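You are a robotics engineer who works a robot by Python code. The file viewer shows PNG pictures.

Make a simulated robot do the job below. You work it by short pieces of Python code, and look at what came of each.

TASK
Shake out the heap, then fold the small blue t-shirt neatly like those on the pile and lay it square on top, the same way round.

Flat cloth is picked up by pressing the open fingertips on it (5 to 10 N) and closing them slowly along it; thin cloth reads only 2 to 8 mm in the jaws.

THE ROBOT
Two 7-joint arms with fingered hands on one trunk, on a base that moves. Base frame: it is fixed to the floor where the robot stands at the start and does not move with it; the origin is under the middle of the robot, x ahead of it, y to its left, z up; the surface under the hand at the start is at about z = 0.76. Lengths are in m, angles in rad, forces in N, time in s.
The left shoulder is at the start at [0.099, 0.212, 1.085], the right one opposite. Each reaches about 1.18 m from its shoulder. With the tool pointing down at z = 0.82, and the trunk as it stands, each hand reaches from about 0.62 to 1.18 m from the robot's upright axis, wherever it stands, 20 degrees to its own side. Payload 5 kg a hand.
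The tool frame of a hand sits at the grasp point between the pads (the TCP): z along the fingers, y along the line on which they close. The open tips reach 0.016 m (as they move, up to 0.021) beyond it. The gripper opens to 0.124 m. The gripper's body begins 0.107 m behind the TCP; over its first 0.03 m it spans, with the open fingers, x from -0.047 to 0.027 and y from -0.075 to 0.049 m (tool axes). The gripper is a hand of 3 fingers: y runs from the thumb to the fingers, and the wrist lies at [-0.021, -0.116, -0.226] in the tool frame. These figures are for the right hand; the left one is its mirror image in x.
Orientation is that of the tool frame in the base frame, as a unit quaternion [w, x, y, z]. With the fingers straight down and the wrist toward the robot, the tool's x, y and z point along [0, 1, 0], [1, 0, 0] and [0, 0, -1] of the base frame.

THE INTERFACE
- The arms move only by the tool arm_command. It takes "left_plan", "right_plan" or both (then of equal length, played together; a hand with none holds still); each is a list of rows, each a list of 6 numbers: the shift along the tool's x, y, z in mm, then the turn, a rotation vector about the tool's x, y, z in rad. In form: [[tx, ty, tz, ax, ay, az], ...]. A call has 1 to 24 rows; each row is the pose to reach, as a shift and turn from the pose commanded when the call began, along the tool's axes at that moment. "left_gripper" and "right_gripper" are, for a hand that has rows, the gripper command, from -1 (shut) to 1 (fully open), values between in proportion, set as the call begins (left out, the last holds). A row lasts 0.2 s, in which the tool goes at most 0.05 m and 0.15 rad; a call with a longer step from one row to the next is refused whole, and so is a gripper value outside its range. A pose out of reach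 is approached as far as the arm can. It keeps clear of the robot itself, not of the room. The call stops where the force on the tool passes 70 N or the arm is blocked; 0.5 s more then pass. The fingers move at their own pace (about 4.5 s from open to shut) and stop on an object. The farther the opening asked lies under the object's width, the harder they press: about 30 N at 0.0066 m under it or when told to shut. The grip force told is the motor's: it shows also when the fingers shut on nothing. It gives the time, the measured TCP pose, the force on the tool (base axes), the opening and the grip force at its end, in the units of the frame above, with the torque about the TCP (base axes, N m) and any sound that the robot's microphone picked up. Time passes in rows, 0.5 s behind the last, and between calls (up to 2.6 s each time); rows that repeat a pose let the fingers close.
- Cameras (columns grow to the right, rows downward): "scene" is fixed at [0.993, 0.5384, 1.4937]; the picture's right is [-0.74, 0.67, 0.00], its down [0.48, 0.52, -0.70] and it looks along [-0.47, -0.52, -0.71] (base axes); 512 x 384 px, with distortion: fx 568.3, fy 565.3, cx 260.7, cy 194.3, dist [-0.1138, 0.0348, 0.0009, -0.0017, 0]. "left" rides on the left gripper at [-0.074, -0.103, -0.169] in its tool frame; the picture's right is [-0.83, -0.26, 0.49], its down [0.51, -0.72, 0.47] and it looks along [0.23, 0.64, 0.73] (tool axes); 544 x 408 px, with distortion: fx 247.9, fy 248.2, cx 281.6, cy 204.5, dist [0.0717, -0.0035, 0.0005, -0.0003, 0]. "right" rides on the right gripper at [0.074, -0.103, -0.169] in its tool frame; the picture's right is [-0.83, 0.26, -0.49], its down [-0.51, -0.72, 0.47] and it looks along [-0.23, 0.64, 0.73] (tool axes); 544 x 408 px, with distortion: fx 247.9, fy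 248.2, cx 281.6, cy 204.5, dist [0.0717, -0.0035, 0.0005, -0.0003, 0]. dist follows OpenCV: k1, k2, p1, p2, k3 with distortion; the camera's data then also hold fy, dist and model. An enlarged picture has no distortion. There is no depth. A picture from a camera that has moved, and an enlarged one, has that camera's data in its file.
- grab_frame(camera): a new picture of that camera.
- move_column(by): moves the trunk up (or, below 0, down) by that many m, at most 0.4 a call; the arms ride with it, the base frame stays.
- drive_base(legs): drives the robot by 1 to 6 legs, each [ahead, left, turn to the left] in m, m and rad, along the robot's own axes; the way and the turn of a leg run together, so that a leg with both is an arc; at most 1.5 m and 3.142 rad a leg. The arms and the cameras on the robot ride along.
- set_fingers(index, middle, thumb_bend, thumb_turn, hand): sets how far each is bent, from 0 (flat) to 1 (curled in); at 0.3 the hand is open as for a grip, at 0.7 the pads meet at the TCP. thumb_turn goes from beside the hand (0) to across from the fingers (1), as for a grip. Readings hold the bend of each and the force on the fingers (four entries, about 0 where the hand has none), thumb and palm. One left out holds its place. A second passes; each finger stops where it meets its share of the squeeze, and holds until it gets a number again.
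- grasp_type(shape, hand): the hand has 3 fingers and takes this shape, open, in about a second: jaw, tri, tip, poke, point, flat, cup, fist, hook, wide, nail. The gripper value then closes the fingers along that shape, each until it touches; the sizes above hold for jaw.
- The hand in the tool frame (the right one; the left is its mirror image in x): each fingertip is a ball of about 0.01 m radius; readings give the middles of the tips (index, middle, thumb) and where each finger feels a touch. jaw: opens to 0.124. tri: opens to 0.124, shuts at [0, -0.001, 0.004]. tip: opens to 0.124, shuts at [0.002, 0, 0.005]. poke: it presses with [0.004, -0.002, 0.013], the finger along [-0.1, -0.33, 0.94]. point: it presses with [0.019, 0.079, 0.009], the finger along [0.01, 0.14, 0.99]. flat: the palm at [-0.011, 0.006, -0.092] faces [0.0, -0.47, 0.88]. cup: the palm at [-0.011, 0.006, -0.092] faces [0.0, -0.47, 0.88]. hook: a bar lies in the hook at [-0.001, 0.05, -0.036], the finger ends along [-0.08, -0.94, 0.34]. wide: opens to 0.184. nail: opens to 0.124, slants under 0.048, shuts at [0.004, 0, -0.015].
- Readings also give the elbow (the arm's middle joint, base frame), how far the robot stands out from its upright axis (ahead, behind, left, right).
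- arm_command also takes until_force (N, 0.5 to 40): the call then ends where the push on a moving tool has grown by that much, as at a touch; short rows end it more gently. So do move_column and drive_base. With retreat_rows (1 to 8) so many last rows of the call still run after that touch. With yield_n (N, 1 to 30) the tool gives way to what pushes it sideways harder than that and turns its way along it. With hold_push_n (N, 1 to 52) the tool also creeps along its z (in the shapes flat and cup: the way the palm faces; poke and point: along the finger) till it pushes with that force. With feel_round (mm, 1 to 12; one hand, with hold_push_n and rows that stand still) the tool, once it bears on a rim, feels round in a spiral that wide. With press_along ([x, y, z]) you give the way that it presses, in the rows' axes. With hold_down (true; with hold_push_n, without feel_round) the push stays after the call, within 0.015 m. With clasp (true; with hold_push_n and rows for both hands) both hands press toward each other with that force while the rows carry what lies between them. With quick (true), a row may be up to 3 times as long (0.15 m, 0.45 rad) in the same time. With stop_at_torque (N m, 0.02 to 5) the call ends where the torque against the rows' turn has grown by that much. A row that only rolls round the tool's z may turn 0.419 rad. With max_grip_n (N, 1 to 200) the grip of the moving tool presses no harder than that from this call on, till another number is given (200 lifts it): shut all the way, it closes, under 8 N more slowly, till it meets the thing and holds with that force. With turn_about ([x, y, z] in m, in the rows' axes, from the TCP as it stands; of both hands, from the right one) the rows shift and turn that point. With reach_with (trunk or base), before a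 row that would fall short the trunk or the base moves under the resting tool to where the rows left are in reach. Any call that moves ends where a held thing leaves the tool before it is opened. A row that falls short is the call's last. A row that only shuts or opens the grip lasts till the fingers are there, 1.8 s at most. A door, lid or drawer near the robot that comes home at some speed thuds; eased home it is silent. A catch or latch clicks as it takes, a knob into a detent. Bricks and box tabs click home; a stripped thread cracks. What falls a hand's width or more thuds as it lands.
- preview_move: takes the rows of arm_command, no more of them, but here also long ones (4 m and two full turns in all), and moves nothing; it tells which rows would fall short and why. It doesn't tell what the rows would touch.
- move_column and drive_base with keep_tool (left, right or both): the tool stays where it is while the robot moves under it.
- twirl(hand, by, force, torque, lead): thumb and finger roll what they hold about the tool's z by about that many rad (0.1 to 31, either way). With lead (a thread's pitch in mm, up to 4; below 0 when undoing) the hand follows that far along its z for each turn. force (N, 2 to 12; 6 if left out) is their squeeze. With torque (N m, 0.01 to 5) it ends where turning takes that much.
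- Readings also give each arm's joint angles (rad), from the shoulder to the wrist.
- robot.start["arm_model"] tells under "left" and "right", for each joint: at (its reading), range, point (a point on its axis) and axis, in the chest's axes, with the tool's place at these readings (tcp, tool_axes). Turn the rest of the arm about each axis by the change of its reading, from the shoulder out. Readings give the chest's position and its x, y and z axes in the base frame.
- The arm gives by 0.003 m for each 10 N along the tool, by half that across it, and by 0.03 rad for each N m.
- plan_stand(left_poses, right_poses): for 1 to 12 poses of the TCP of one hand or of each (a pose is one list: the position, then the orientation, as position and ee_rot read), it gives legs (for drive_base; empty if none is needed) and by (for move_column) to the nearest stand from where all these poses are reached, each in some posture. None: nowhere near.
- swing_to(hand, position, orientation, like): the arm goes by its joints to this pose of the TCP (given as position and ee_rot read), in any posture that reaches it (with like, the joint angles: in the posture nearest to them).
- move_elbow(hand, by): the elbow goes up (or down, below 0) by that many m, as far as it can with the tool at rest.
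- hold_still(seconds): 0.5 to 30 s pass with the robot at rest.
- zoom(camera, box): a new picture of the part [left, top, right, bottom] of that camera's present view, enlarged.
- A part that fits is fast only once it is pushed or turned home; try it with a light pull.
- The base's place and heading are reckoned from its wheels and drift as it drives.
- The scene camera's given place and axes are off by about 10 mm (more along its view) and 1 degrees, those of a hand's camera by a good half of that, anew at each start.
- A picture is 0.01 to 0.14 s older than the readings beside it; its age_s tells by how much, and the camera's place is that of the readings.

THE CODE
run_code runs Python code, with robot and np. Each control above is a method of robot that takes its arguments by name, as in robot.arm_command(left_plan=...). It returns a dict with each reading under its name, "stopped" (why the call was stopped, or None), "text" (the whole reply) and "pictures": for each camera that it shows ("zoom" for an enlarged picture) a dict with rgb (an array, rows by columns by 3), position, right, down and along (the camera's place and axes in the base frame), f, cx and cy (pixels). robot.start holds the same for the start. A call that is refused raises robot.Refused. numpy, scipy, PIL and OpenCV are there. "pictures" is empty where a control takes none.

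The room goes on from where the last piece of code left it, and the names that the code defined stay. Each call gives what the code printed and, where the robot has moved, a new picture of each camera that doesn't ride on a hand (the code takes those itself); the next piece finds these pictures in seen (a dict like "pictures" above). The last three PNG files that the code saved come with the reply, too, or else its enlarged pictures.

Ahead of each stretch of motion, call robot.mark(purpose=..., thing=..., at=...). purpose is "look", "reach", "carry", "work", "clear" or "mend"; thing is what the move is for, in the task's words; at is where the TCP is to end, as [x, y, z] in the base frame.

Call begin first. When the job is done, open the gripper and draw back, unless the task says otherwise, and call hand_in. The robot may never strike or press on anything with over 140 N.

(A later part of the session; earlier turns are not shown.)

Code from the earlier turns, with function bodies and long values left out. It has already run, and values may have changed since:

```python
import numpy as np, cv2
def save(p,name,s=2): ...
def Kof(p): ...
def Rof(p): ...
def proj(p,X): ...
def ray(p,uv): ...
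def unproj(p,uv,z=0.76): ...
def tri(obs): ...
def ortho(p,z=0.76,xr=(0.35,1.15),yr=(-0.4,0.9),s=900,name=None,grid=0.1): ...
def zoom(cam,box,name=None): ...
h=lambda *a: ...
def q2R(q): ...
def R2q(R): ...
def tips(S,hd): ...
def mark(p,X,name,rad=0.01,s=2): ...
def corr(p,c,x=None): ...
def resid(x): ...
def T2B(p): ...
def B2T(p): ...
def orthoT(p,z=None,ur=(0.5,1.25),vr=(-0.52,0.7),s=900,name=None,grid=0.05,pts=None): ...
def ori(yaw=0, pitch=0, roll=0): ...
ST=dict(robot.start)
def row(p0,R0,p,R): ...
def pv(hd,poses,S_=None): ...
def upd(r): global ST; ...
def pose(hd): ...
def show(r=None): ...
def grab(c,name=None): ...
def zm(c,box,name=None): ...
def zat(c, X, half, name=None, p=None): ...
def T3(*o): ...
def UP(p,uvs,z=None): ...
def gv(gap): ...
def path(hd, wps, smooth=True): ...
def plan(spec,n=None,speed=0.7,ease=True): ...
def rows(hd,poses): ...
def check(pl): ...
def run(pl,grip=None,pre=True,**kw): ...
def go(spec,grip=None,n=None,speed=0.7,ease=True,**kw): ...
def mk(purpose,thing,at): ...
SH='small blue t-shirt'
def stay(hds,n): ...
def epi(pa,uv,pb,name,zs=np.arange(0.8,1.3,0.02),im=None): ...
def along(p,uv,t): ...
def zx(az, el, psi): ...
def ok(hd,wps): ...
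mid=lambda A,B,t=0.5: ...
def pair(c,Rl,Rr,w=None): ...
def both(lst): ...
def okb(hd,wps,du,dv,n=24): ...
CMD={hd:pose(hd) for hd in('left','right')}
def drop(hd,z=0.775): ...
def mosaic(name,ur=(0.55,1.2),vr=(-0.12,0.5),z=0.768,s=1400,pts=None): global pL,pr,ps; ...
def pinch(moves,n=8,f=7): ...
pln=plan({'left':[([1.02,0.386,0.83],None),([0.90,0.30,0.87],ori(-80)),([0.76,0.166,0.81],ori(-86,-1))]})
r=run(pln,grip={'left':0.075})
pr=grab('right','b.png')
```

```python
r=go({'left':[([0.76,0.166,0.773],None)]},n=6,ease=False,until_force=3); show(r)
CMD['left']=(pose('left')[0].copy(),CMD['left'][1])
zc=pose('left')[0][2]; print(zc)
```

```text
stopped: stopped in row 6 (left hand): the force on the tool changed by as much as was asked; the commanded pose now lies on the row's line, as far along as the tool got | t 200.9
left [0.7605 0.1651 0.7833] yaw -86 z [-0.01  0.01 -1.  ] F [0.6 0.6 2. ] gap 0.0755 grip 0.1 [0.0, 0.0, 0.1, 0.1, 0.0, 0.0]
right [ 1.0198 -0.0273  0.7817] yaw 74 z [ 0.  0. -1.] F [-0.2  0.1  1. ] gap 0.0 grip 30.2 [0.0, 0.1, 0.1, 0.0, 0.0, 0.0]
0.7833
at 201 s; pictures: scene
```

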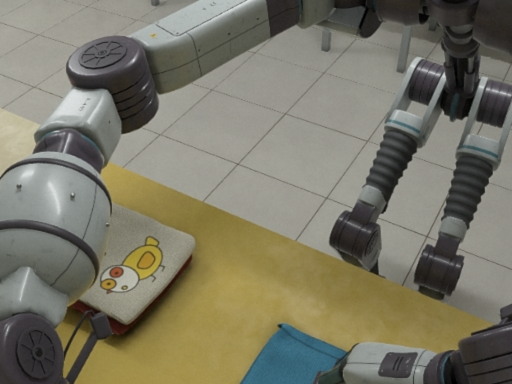

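```python
pL=CMD['left'][0]; pR=CMD['right'][0]
mk('mend',SH,pL+[-0.05,0,0])
r=go({'left':[(pL+[-0.05,0,-0.001],None)],'right':[(pR+[-0.04,0,0],None)]},n=5); show(r)
pl=grab('left','a.png'); pr=grab('right','b.png')
orthoT(pr,0.768,(0.65,1.25),(-0.12,0.48),1500,'c.png')
```

```text
stopped: None | t 202.5
left [0.7106 0.1652 0.7825] yaw -86 z [-0.    0.01 -1.  ] F [0.9 0.3 2.3] gap 0.0748 grip 0.2 [0.0, 0.1, 0.1, 0.0, 0.1, 0.0]
right [ 0.9801 -0.0278  0.7815] yaw 74 z [-0.  0. -1.] F [ 0.2 -0.2  1.2] gap 0.0 grip 29.9 [0.0, 0.1, 0.0, 0.1, 0.1, 0.0]
at 203 s; pictures: scene, a.png, b.png, c.png
```

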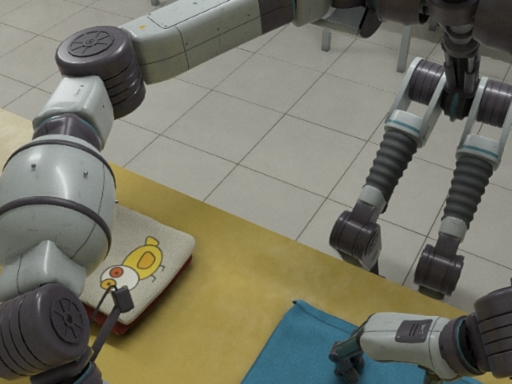

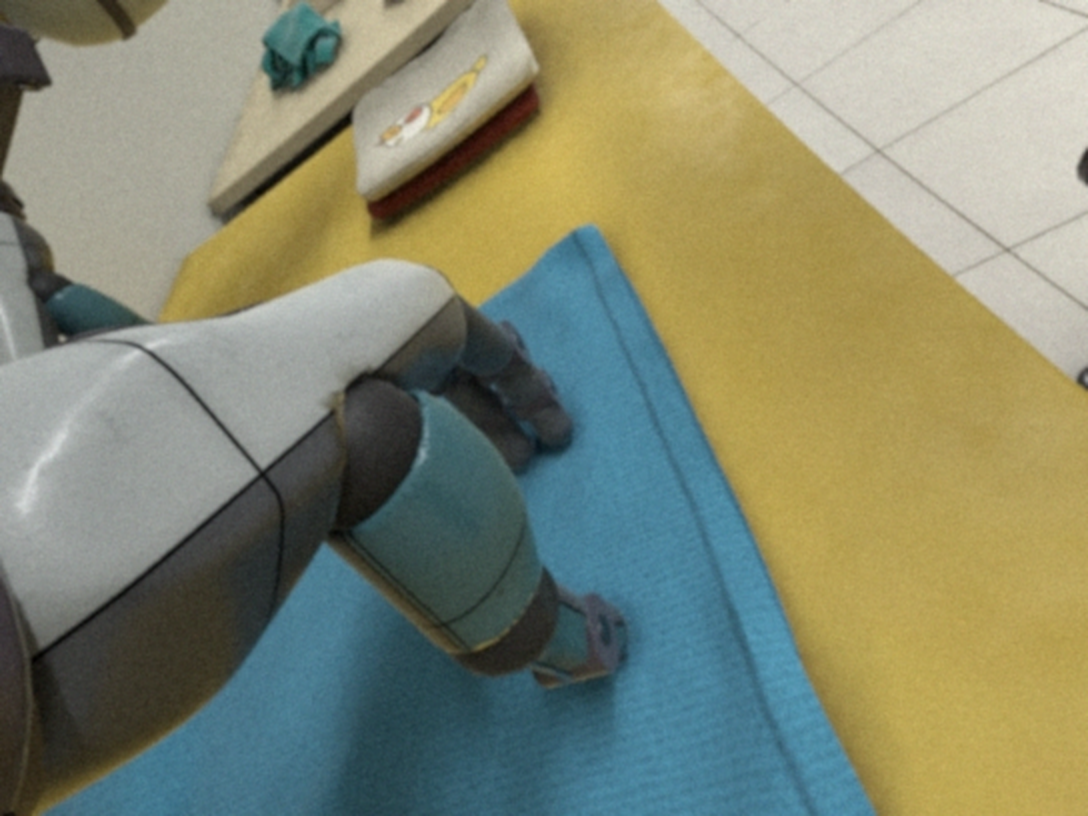

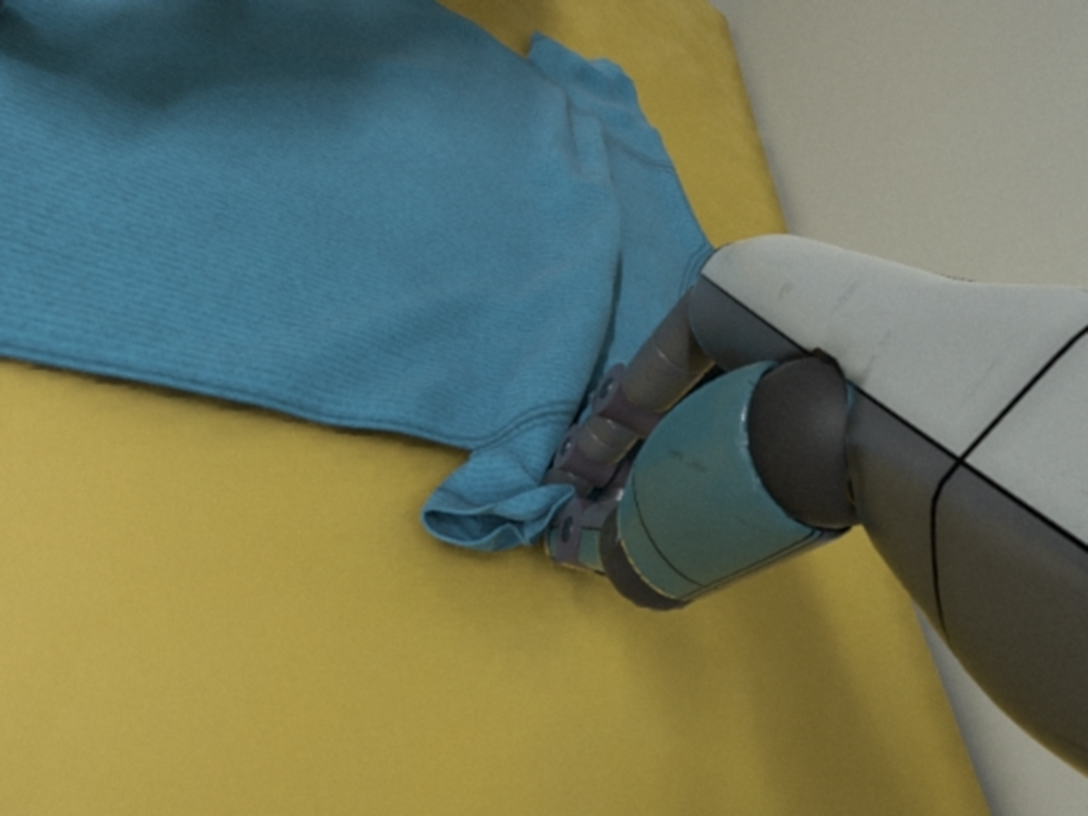

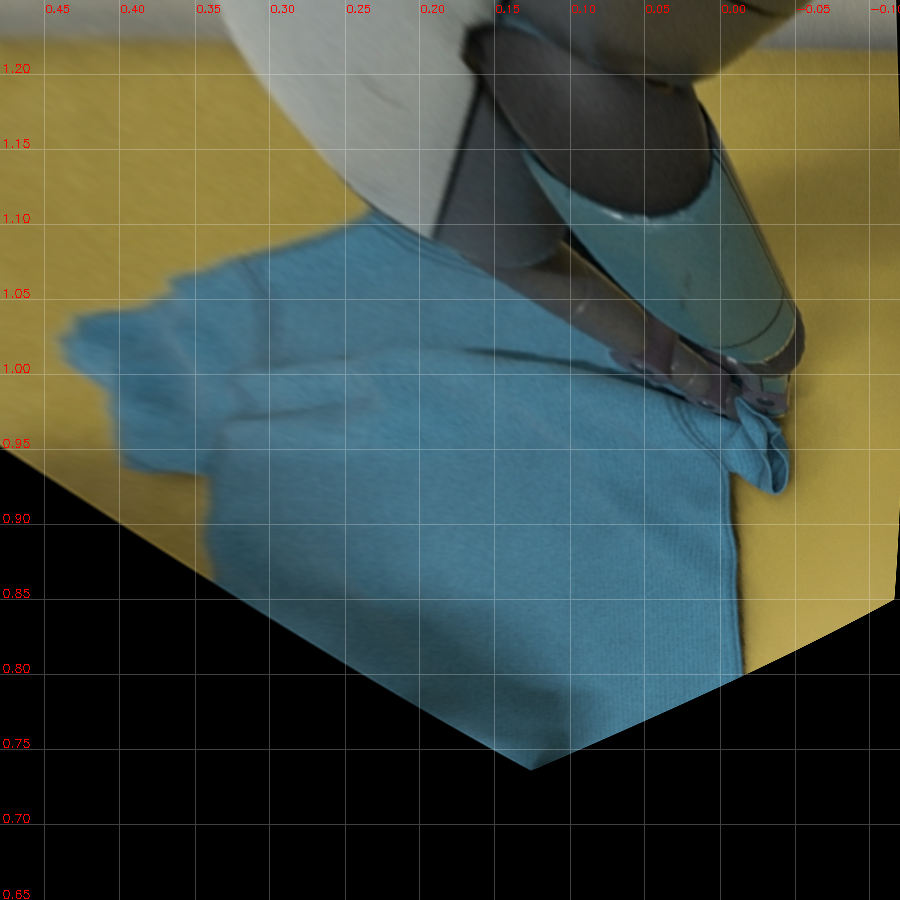

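```python
for u0 in (0.65,):
  for hd,s,v0 in (('left',-1,-0.005),('right',1,0.34)):
    for yw in (90,80,65):
        print(u0,hd,'far hem',yw, ok(hd,[([0.70,0.166,0.85],ori(s*yw)),([u0,v0,0.785],ori(s*yw)),([u0,v0-s*0.07,0.85],ori(s*yw,10)),([u0,v0-s*0.14,0.79],ori(s*yw,25))]))
zm('right',[250,20,380,220],'a.png')
```

```text
0.65 left far hem 90 ok
0.65 left far hem 80 ok
0.65 left far hem 65 ok
0.65 right far hem 90 right hand would fall short: row 9, 10, 11, 12, 13, 14 (row 9: the arm would meet the other arm; short by 0.036 m and 0.0 rad; another posture of the arm reaches the last pose; with reach_with the rob
0.65 right far hem 80 right hand would fall short: row 9, 10, 11, 12, 13, 14 (row 9: the arm would meet the other arm; short by 0.036 m and 0.0 rad; another posture of the arm reaches the last pose; with reach_with the rob
0.65 right far hem 65 right hand would fall short: row 9, 10, 11, 12, 13, 14, 15 (row 9: the arm would meet the other arm; short by 0.045 m and 0.0 rad; another posture of the arm reaches the last pose; with reach_with the
at 203 s; pictures: scene, a.png
```

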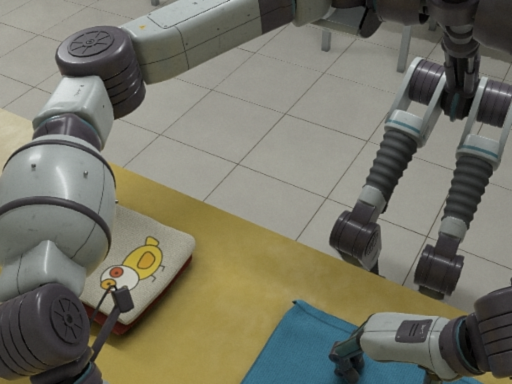

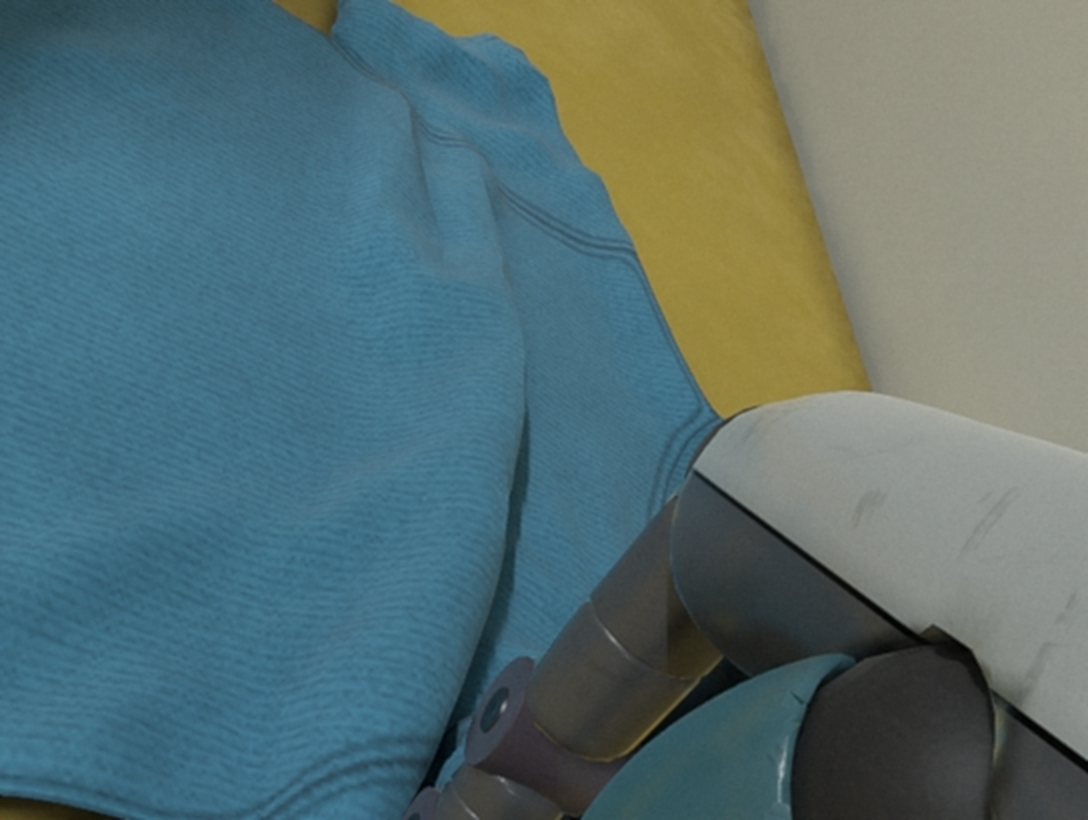

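```python
pL=CMD['left'][0]; pR=CMD['right'][0]
mk('mend',SH,pL+[-0.022,0,0])
r=go({'left':[(pL+[-0.022,0,0],None)],'right':[(pR+[-0.02,-0.002,0],None)]},n=3); show(r)
pl=grab('left','a.png'); pr=grab('right','b.png'); ps=grab('scene')
orthoT(pr,0.768,(0.58,1.18),(-0.12,0.48),1500,'c.png')
orthoT(ps,0.766,(0.55,0.85),(-0.10,0.2),3000,'a.png',grid=0.02)
```

```text
stopped: None | t 204.1
left [0.6883 0.1655 0.7827] yaw -86 z [-0.    0.01 -1.  ] F [1.3 0.9 3. ] gap 0.0762 grip 0.0 [0.1, 0.1, 0.0, 0.0, 0.0, 0.1]
right [ 0.9596 -0.0293  0.7823] yaw 74 z [-0.  0. -1.] F [-0.1  0.   0.3] gap 0.0 grip 30.7 [0.0, 0.1, 0.1, 0.0, 0.1, 0.0]
at 204 s; pictures: scene, b.png, c.png, a.png
```

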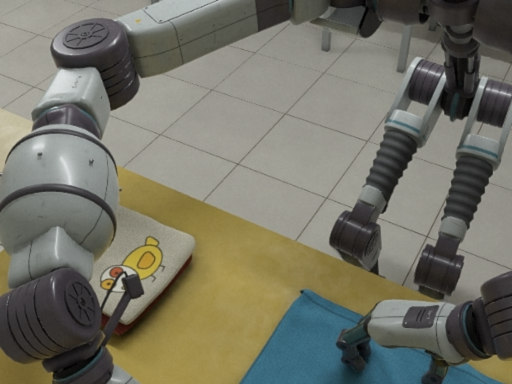

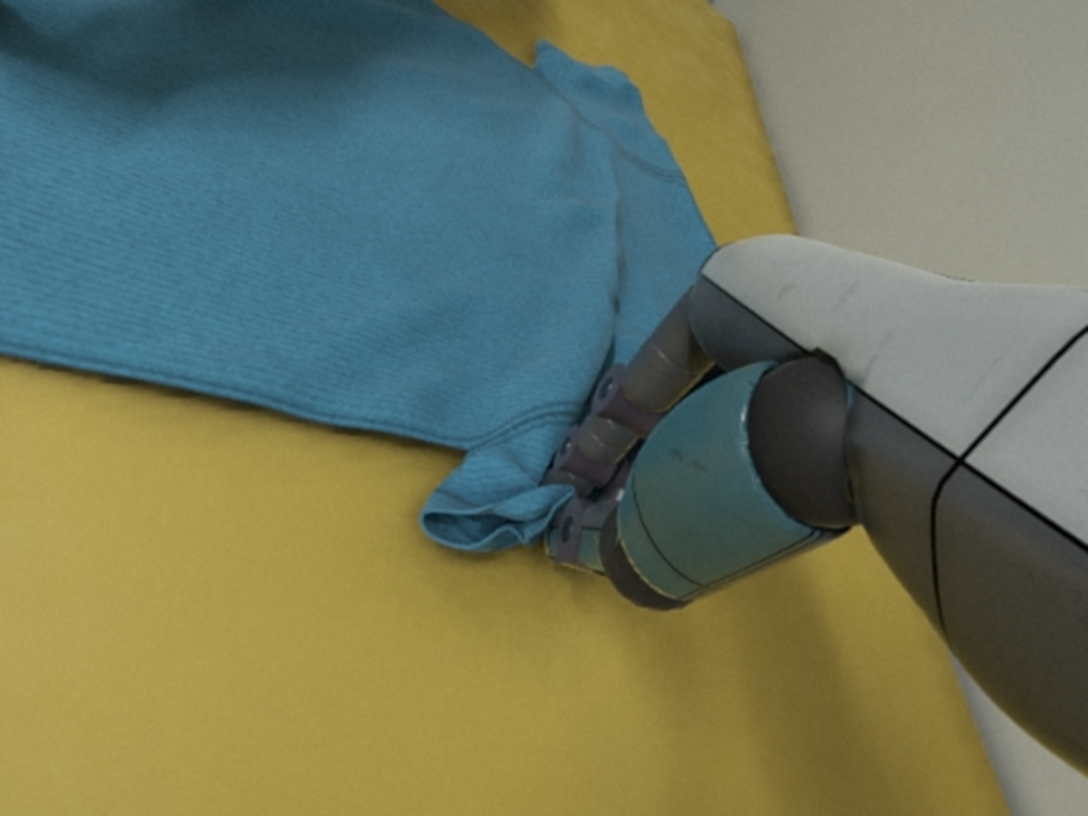

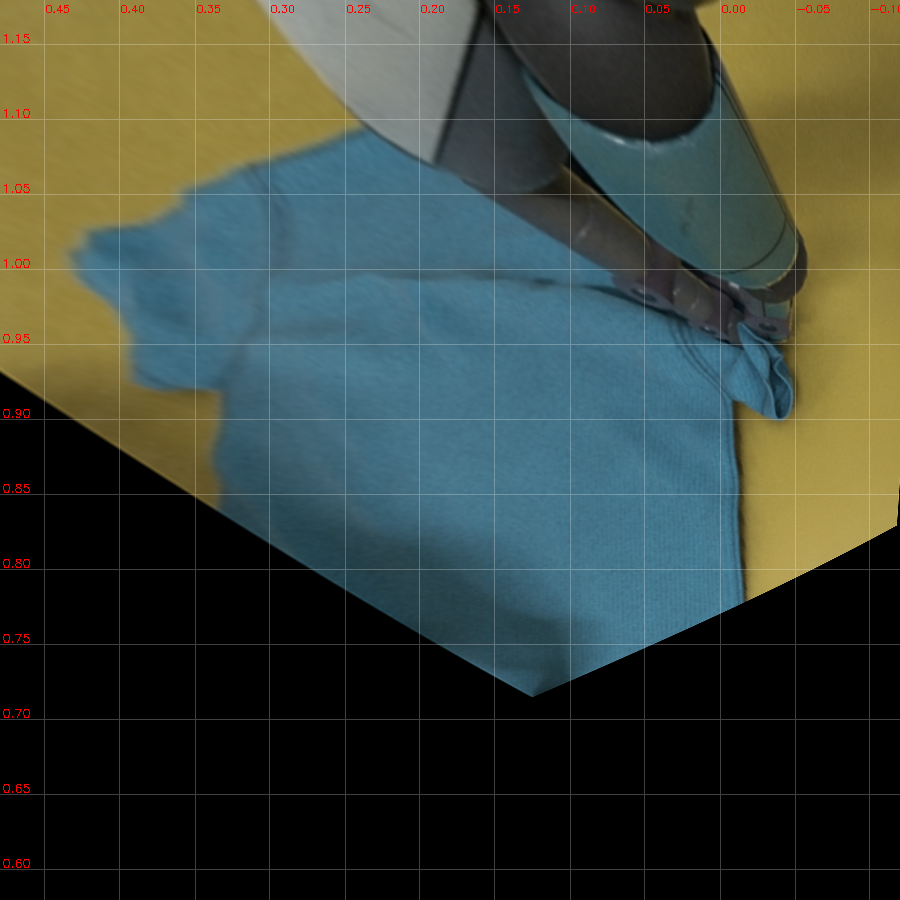

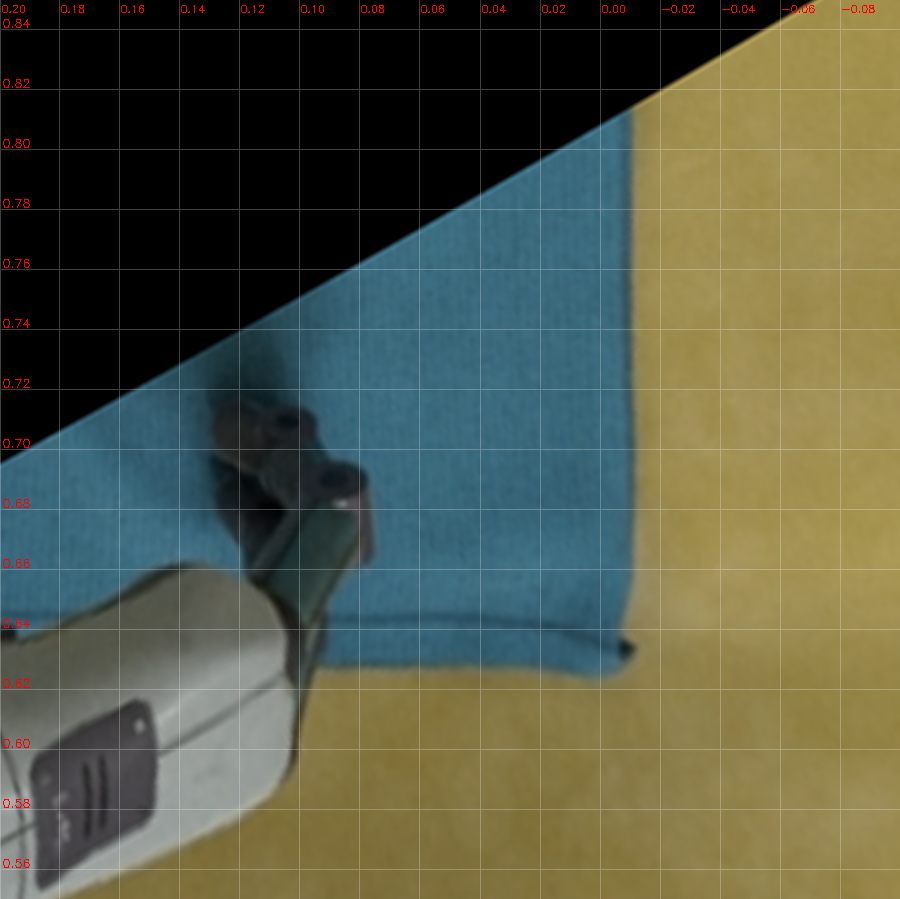

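```python
mk('reach',SH,[0.655,0.004,0.78])
pL=CMD['left'][0]
pln=plan({'left':[(pL+[0,0,0.03],None),([0.665,0.06,0.825],ori(-88,-4)),([0.655,0.004,0.80],ori(-88,-6))]},ease=False,n=9)
print(check(pln))
r=run(pln,grip={'left':0.034}); show(r)
print(np.round(B2T(np.array(tips(ST,'left'))),4) if True else '')
pl=grab('left','a.png'); ps=grab('scene')
orthoT(ps,0.766,(0.55,0.85),(-0.10,0.2),3000,'b.png',grid=0.02)
orthoT(pl,0.766,(0.55,0.85),(-0.10,0.2),3000,'c.png',grid=0.02)
```

```text
every row is in reach
left fingertips at the last pose, as now bent (base frame): [[0.632, 0.151, 0.788], [0.654, 0.158, 0.788], [0.609, 0.243, 0.8]]
stopped: None | t 206.4
left [0.6541 0.0043 0.7978] yaw -88 z [ 0.    0.11 -0.99] F [ 0.1  0.4 -0.3] gap 0.032 grip 0.0 [0.0, 0.0, 0.0, 0.1, 0.0, 0.0]
right [ 0.9597 -0.0291  0.7823] yaw 74 z [-0.  0. -1.] F [ 0.  -0.6  0.9] gap 0.0 grip 30.0 [0.0, 0.0, 0.0, 0.0, 0.1, 0.0]
[[ 0.6471 -0.0211  0.7899]
 [ 0.6704 -0.0212  0.7897]
 [ 0.6525  0.0331  0.7969]]
at 206 s; pictures: scene, a.png, b.png, c.png
```

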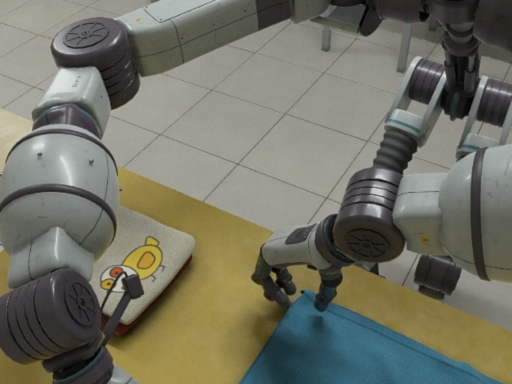

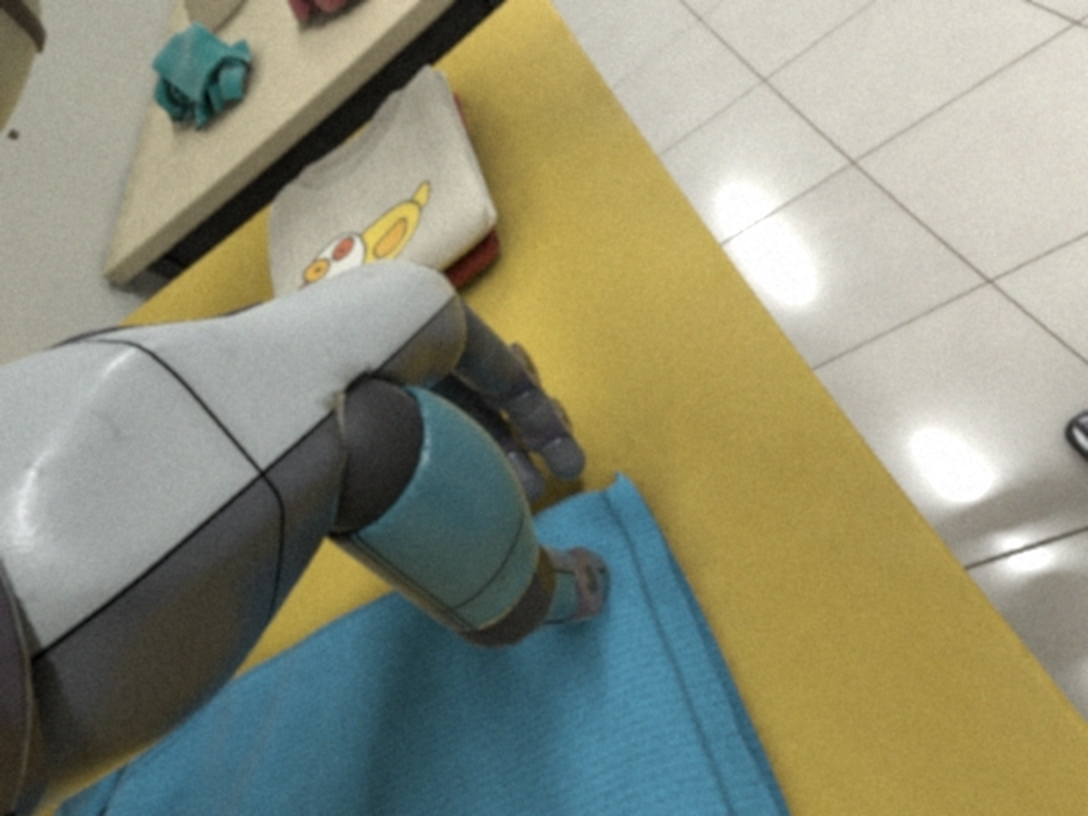

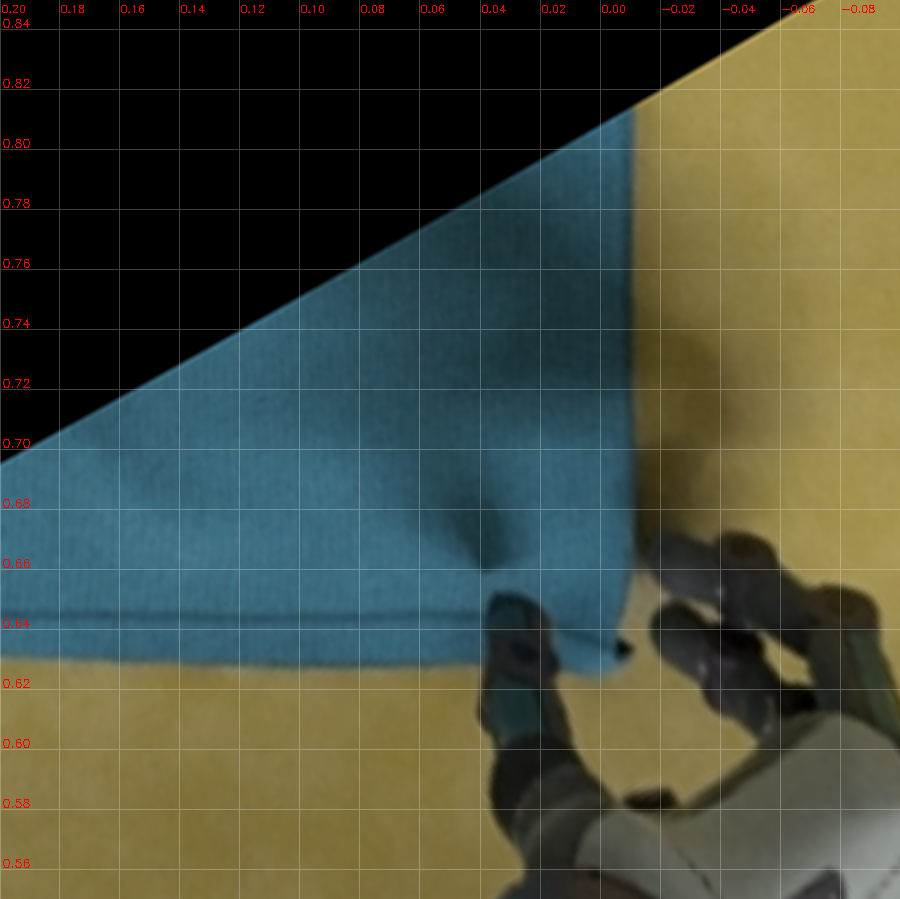

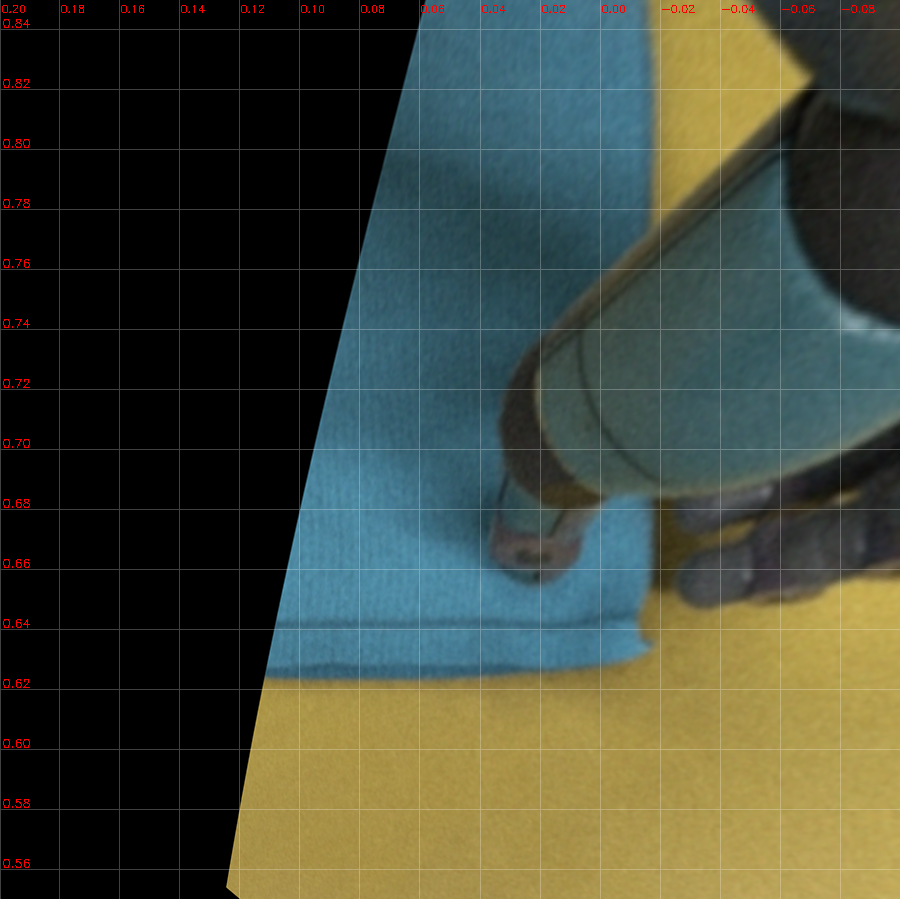

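```python
r=go({'left':[([0.655,0.003,0.785],None)]},n=2,ease=False); 
r=run(stay(['left'],5),pre=False,hold_push_n=7); show(r)
print(np.round(B2T(np.array(tips(ST,'left'))),4), CMD['left'][0])
r=pinch({'left':[0,0.015,0]}); 
try: show(r)
except Exception as e: print(e)
print(np.round(B2T(np.array(tips(ST,'left'))),4), CMD['left'][0], pose('left')[0])
zat('scene',[0.655,0.02,0.77],45,'a.png'); zat('left',[0.655,0.02,0.77],70,'b.png')
```

```text
stopped: None | t 208.7
left [0.6553 0.0034 0.7824] yaw -88 z [ 0.   0.1 -1. ] F [1.1 1.  7.6] gap 0.0338 grip 0.0 [7.5, 0.1, 0.0, 0.0, 0.1, 0.0]
right [ 0.9595 -0.0295  0.782 ] yaw 74 z [-0.  0. -1.] F [-0.2 -0.2  0.6] gap 0.0 grip 29.9 [0.0, 0.0, 0.0, 0.1, 0.0, 0.1]
[[ 0.6484 -0.0221  0.7747]
 [ 0.6716 -0.0222  0.7746]
 [ 0.6536  0.0322  0.7812]] [0.6553 0.0034 0.7824]
stopped: None | t 210.8
left [0.6546 0.0182 0.7812] yaw -88 z [ 0.    0.1  -0.99] F [-0.8  0.5  4.7] gap 0.0 grip 30.3 [3.5, 0.1, 0.0, 0.1, 0.0, 0.1]
right [ 0.9596 -0.0295  0.7818] yaw 74 z [-0.  0. -1.] F [ 0.1 -0.3  0.8] gap 0.0 grip 29.6 [0.0, 0.0, 0.1, 0.0, 0.0, 0.1]
[[0.6444 0.0118 0.7747]
 [0.6696 0.0157 0.7756]
 [0.656  0.0278 0.7771]] [0.6546 0.0182 0.7812] [0.6546 0.0182 0.7812]
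at 211 s; pictures: scene, a.png, b.png
```

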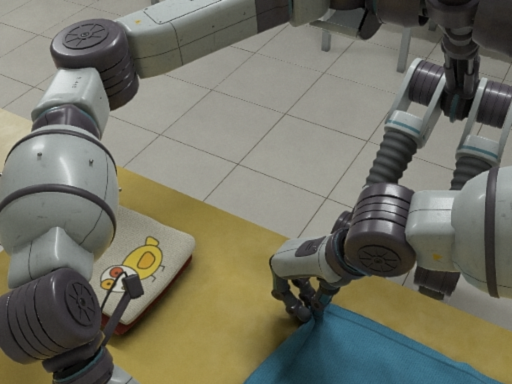

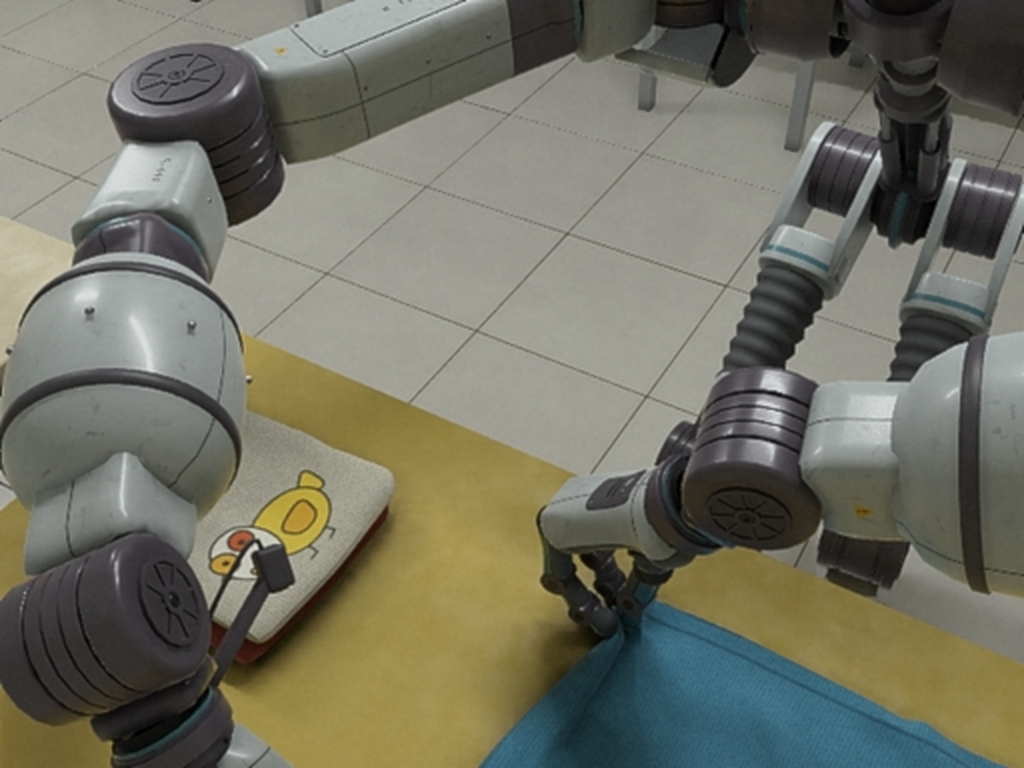

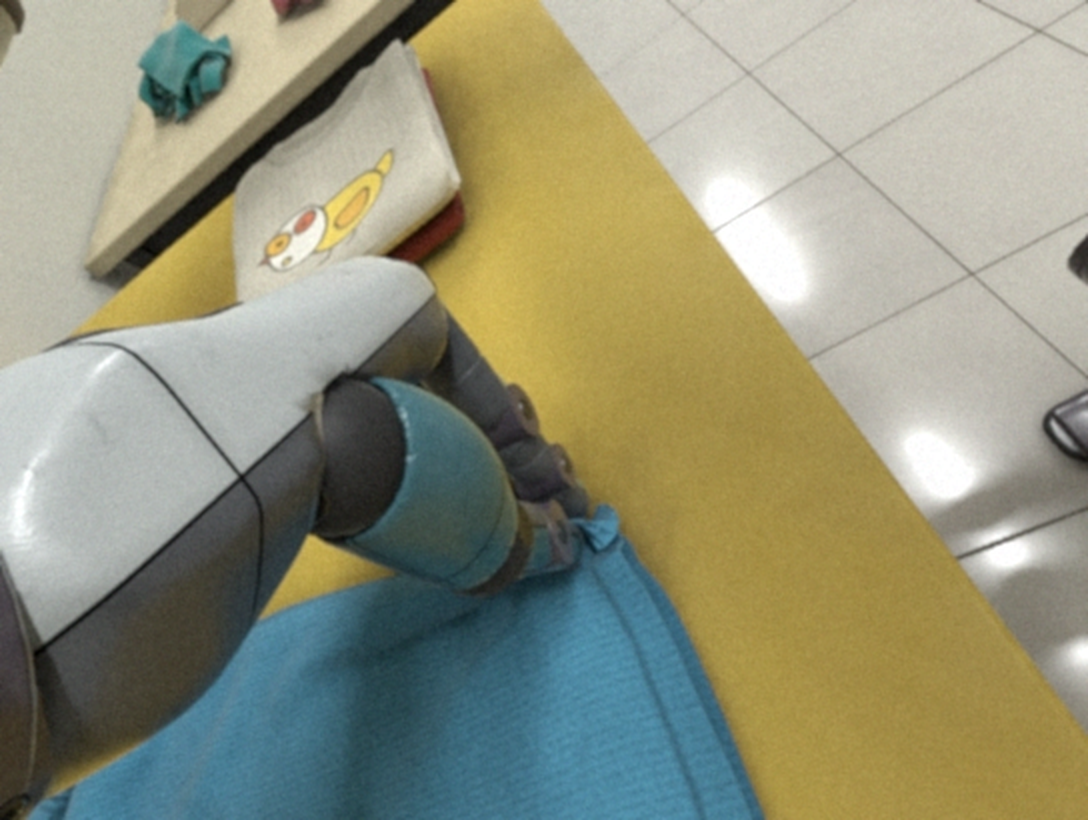

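```python
mk('work',SH,[0.655,0.118,0.797])
spec={'left':[([0.653,0.022,0.803],ori(-88,-2)),([0.651,0.042,0.826],ori(-88,6)),([0.650,0.075,0.836],ori(-88,14)),([0.650,0.098,0.826],ori(-88,20))],
      'right':[([0.961,-0.020,0.818],ori(78,-4)),([0.963,0.012,0.856],ori(82,-10)),([0.964,0.070,0.876],ori(85,-16)),([0.964,0.118,0.858],ori(85,-20))]}
pln=plan(spec,n=10); print(check(pln))
r=run(pln); show(r)
pl=grab('left','a.png'); pr=grab('right','b.png'); ps=grab('scene','c.png')
```

```text
every row is in reach
left fingertips at the last pose, as now bent (base frame): [[0.585, 0.275, 0.821], [0.608, 0.287, 0.821], [0.591, 0.293, 0.817]]
right fingertips at the last pose, as now bent (base frame): [[0.875, 0.4, 0.847], [0.9, 0.402, 0.852], [0.889, 0.387, 0.856]]
stopped: None | t 213.6
left [0.6507 0.0988 0.8242] yaw -88 z [ 0.01 -0.34 -0.94] F [ 0.4  0.1 -0.3] gap 0.0 grip 30.5 [0.0, 0.1, 0.0, 0.1, 0.0, 0.1]
right [0.9637 0.1188 0.8549] yaw 85 z [-0.03 -0.34 -0.94] F [-0.6 -0.3 -0.1] gap 0.0 grip 30.5 [0.0, 0.1, 0.0, 0.1, 0.0, 0.0]
at 214 s; pictures: scene, a.png, b.png, c.png
```

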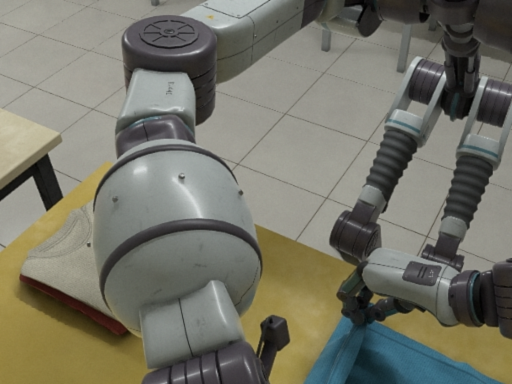

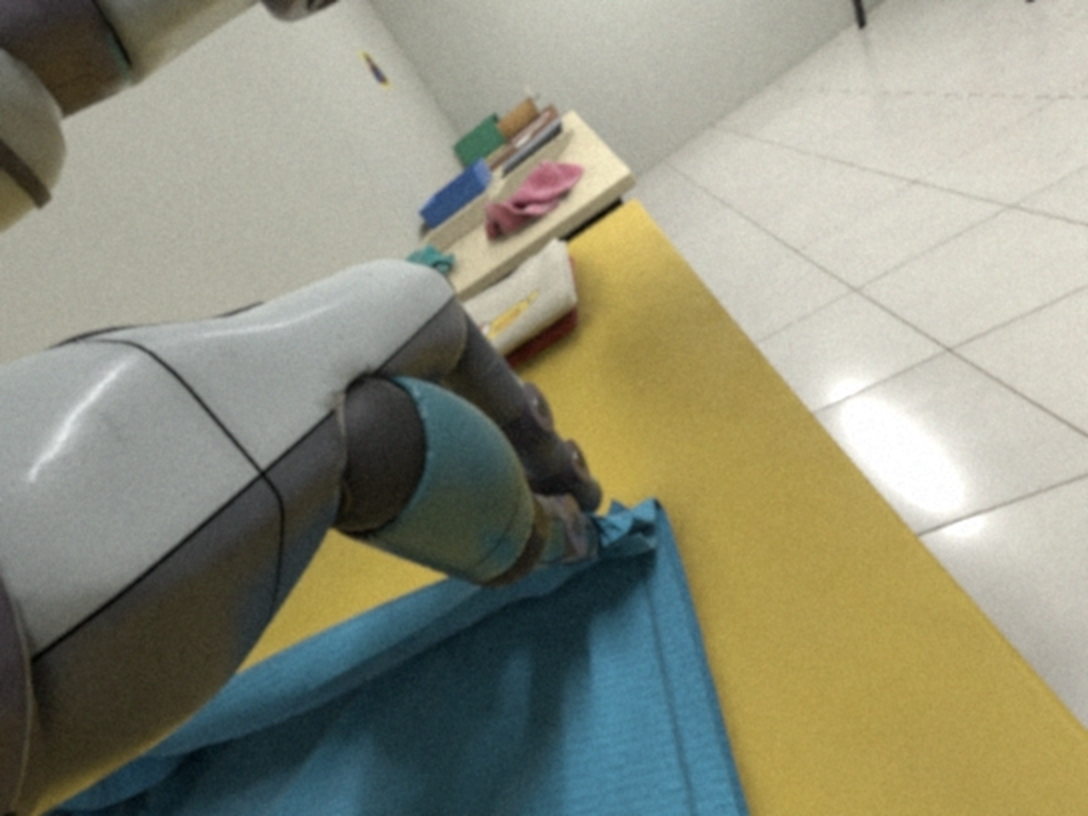

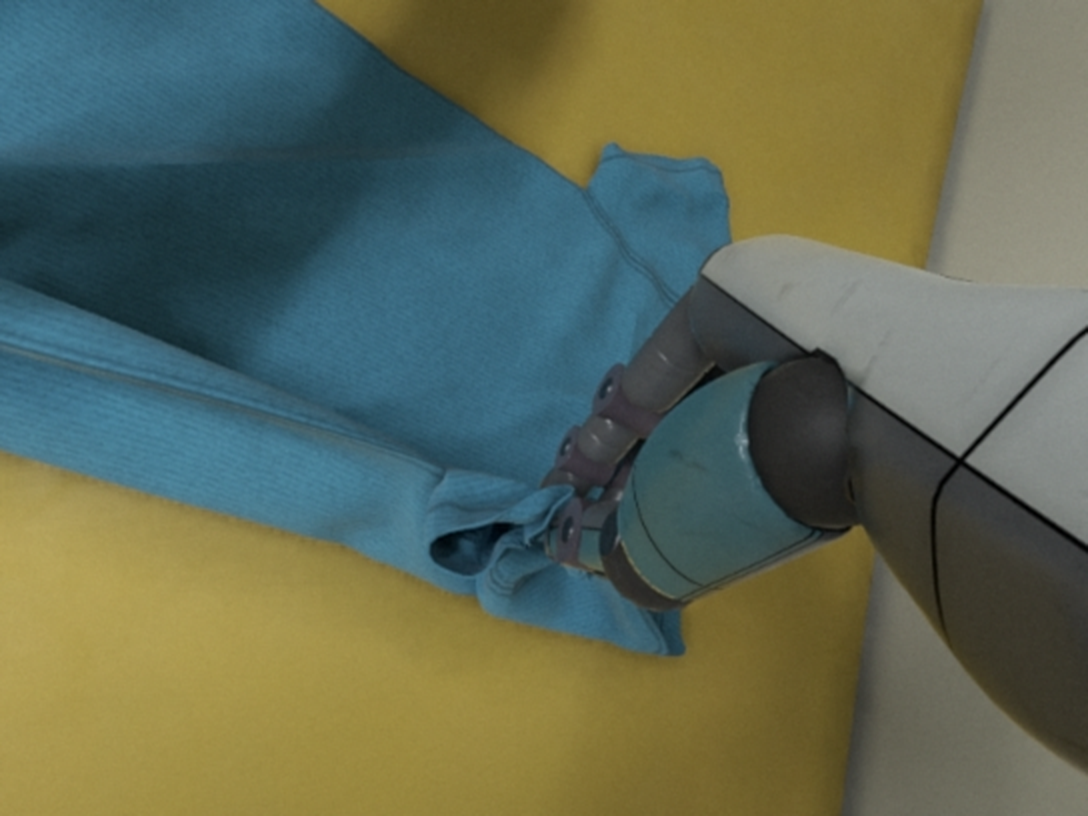

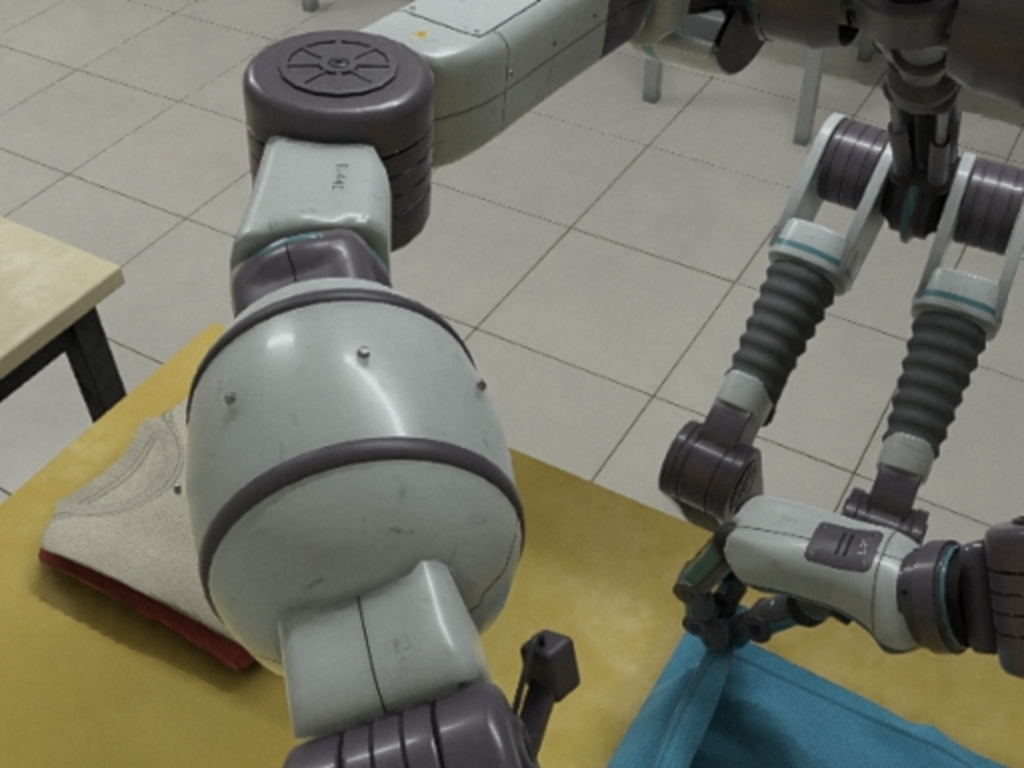

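```python
mosaic('',ur=(0.58,1.18),vr=(-0.12,0.48),z=0.766,s=1500)
```

```text
at 214 s; pictures: a.png, b.png, c.png
```

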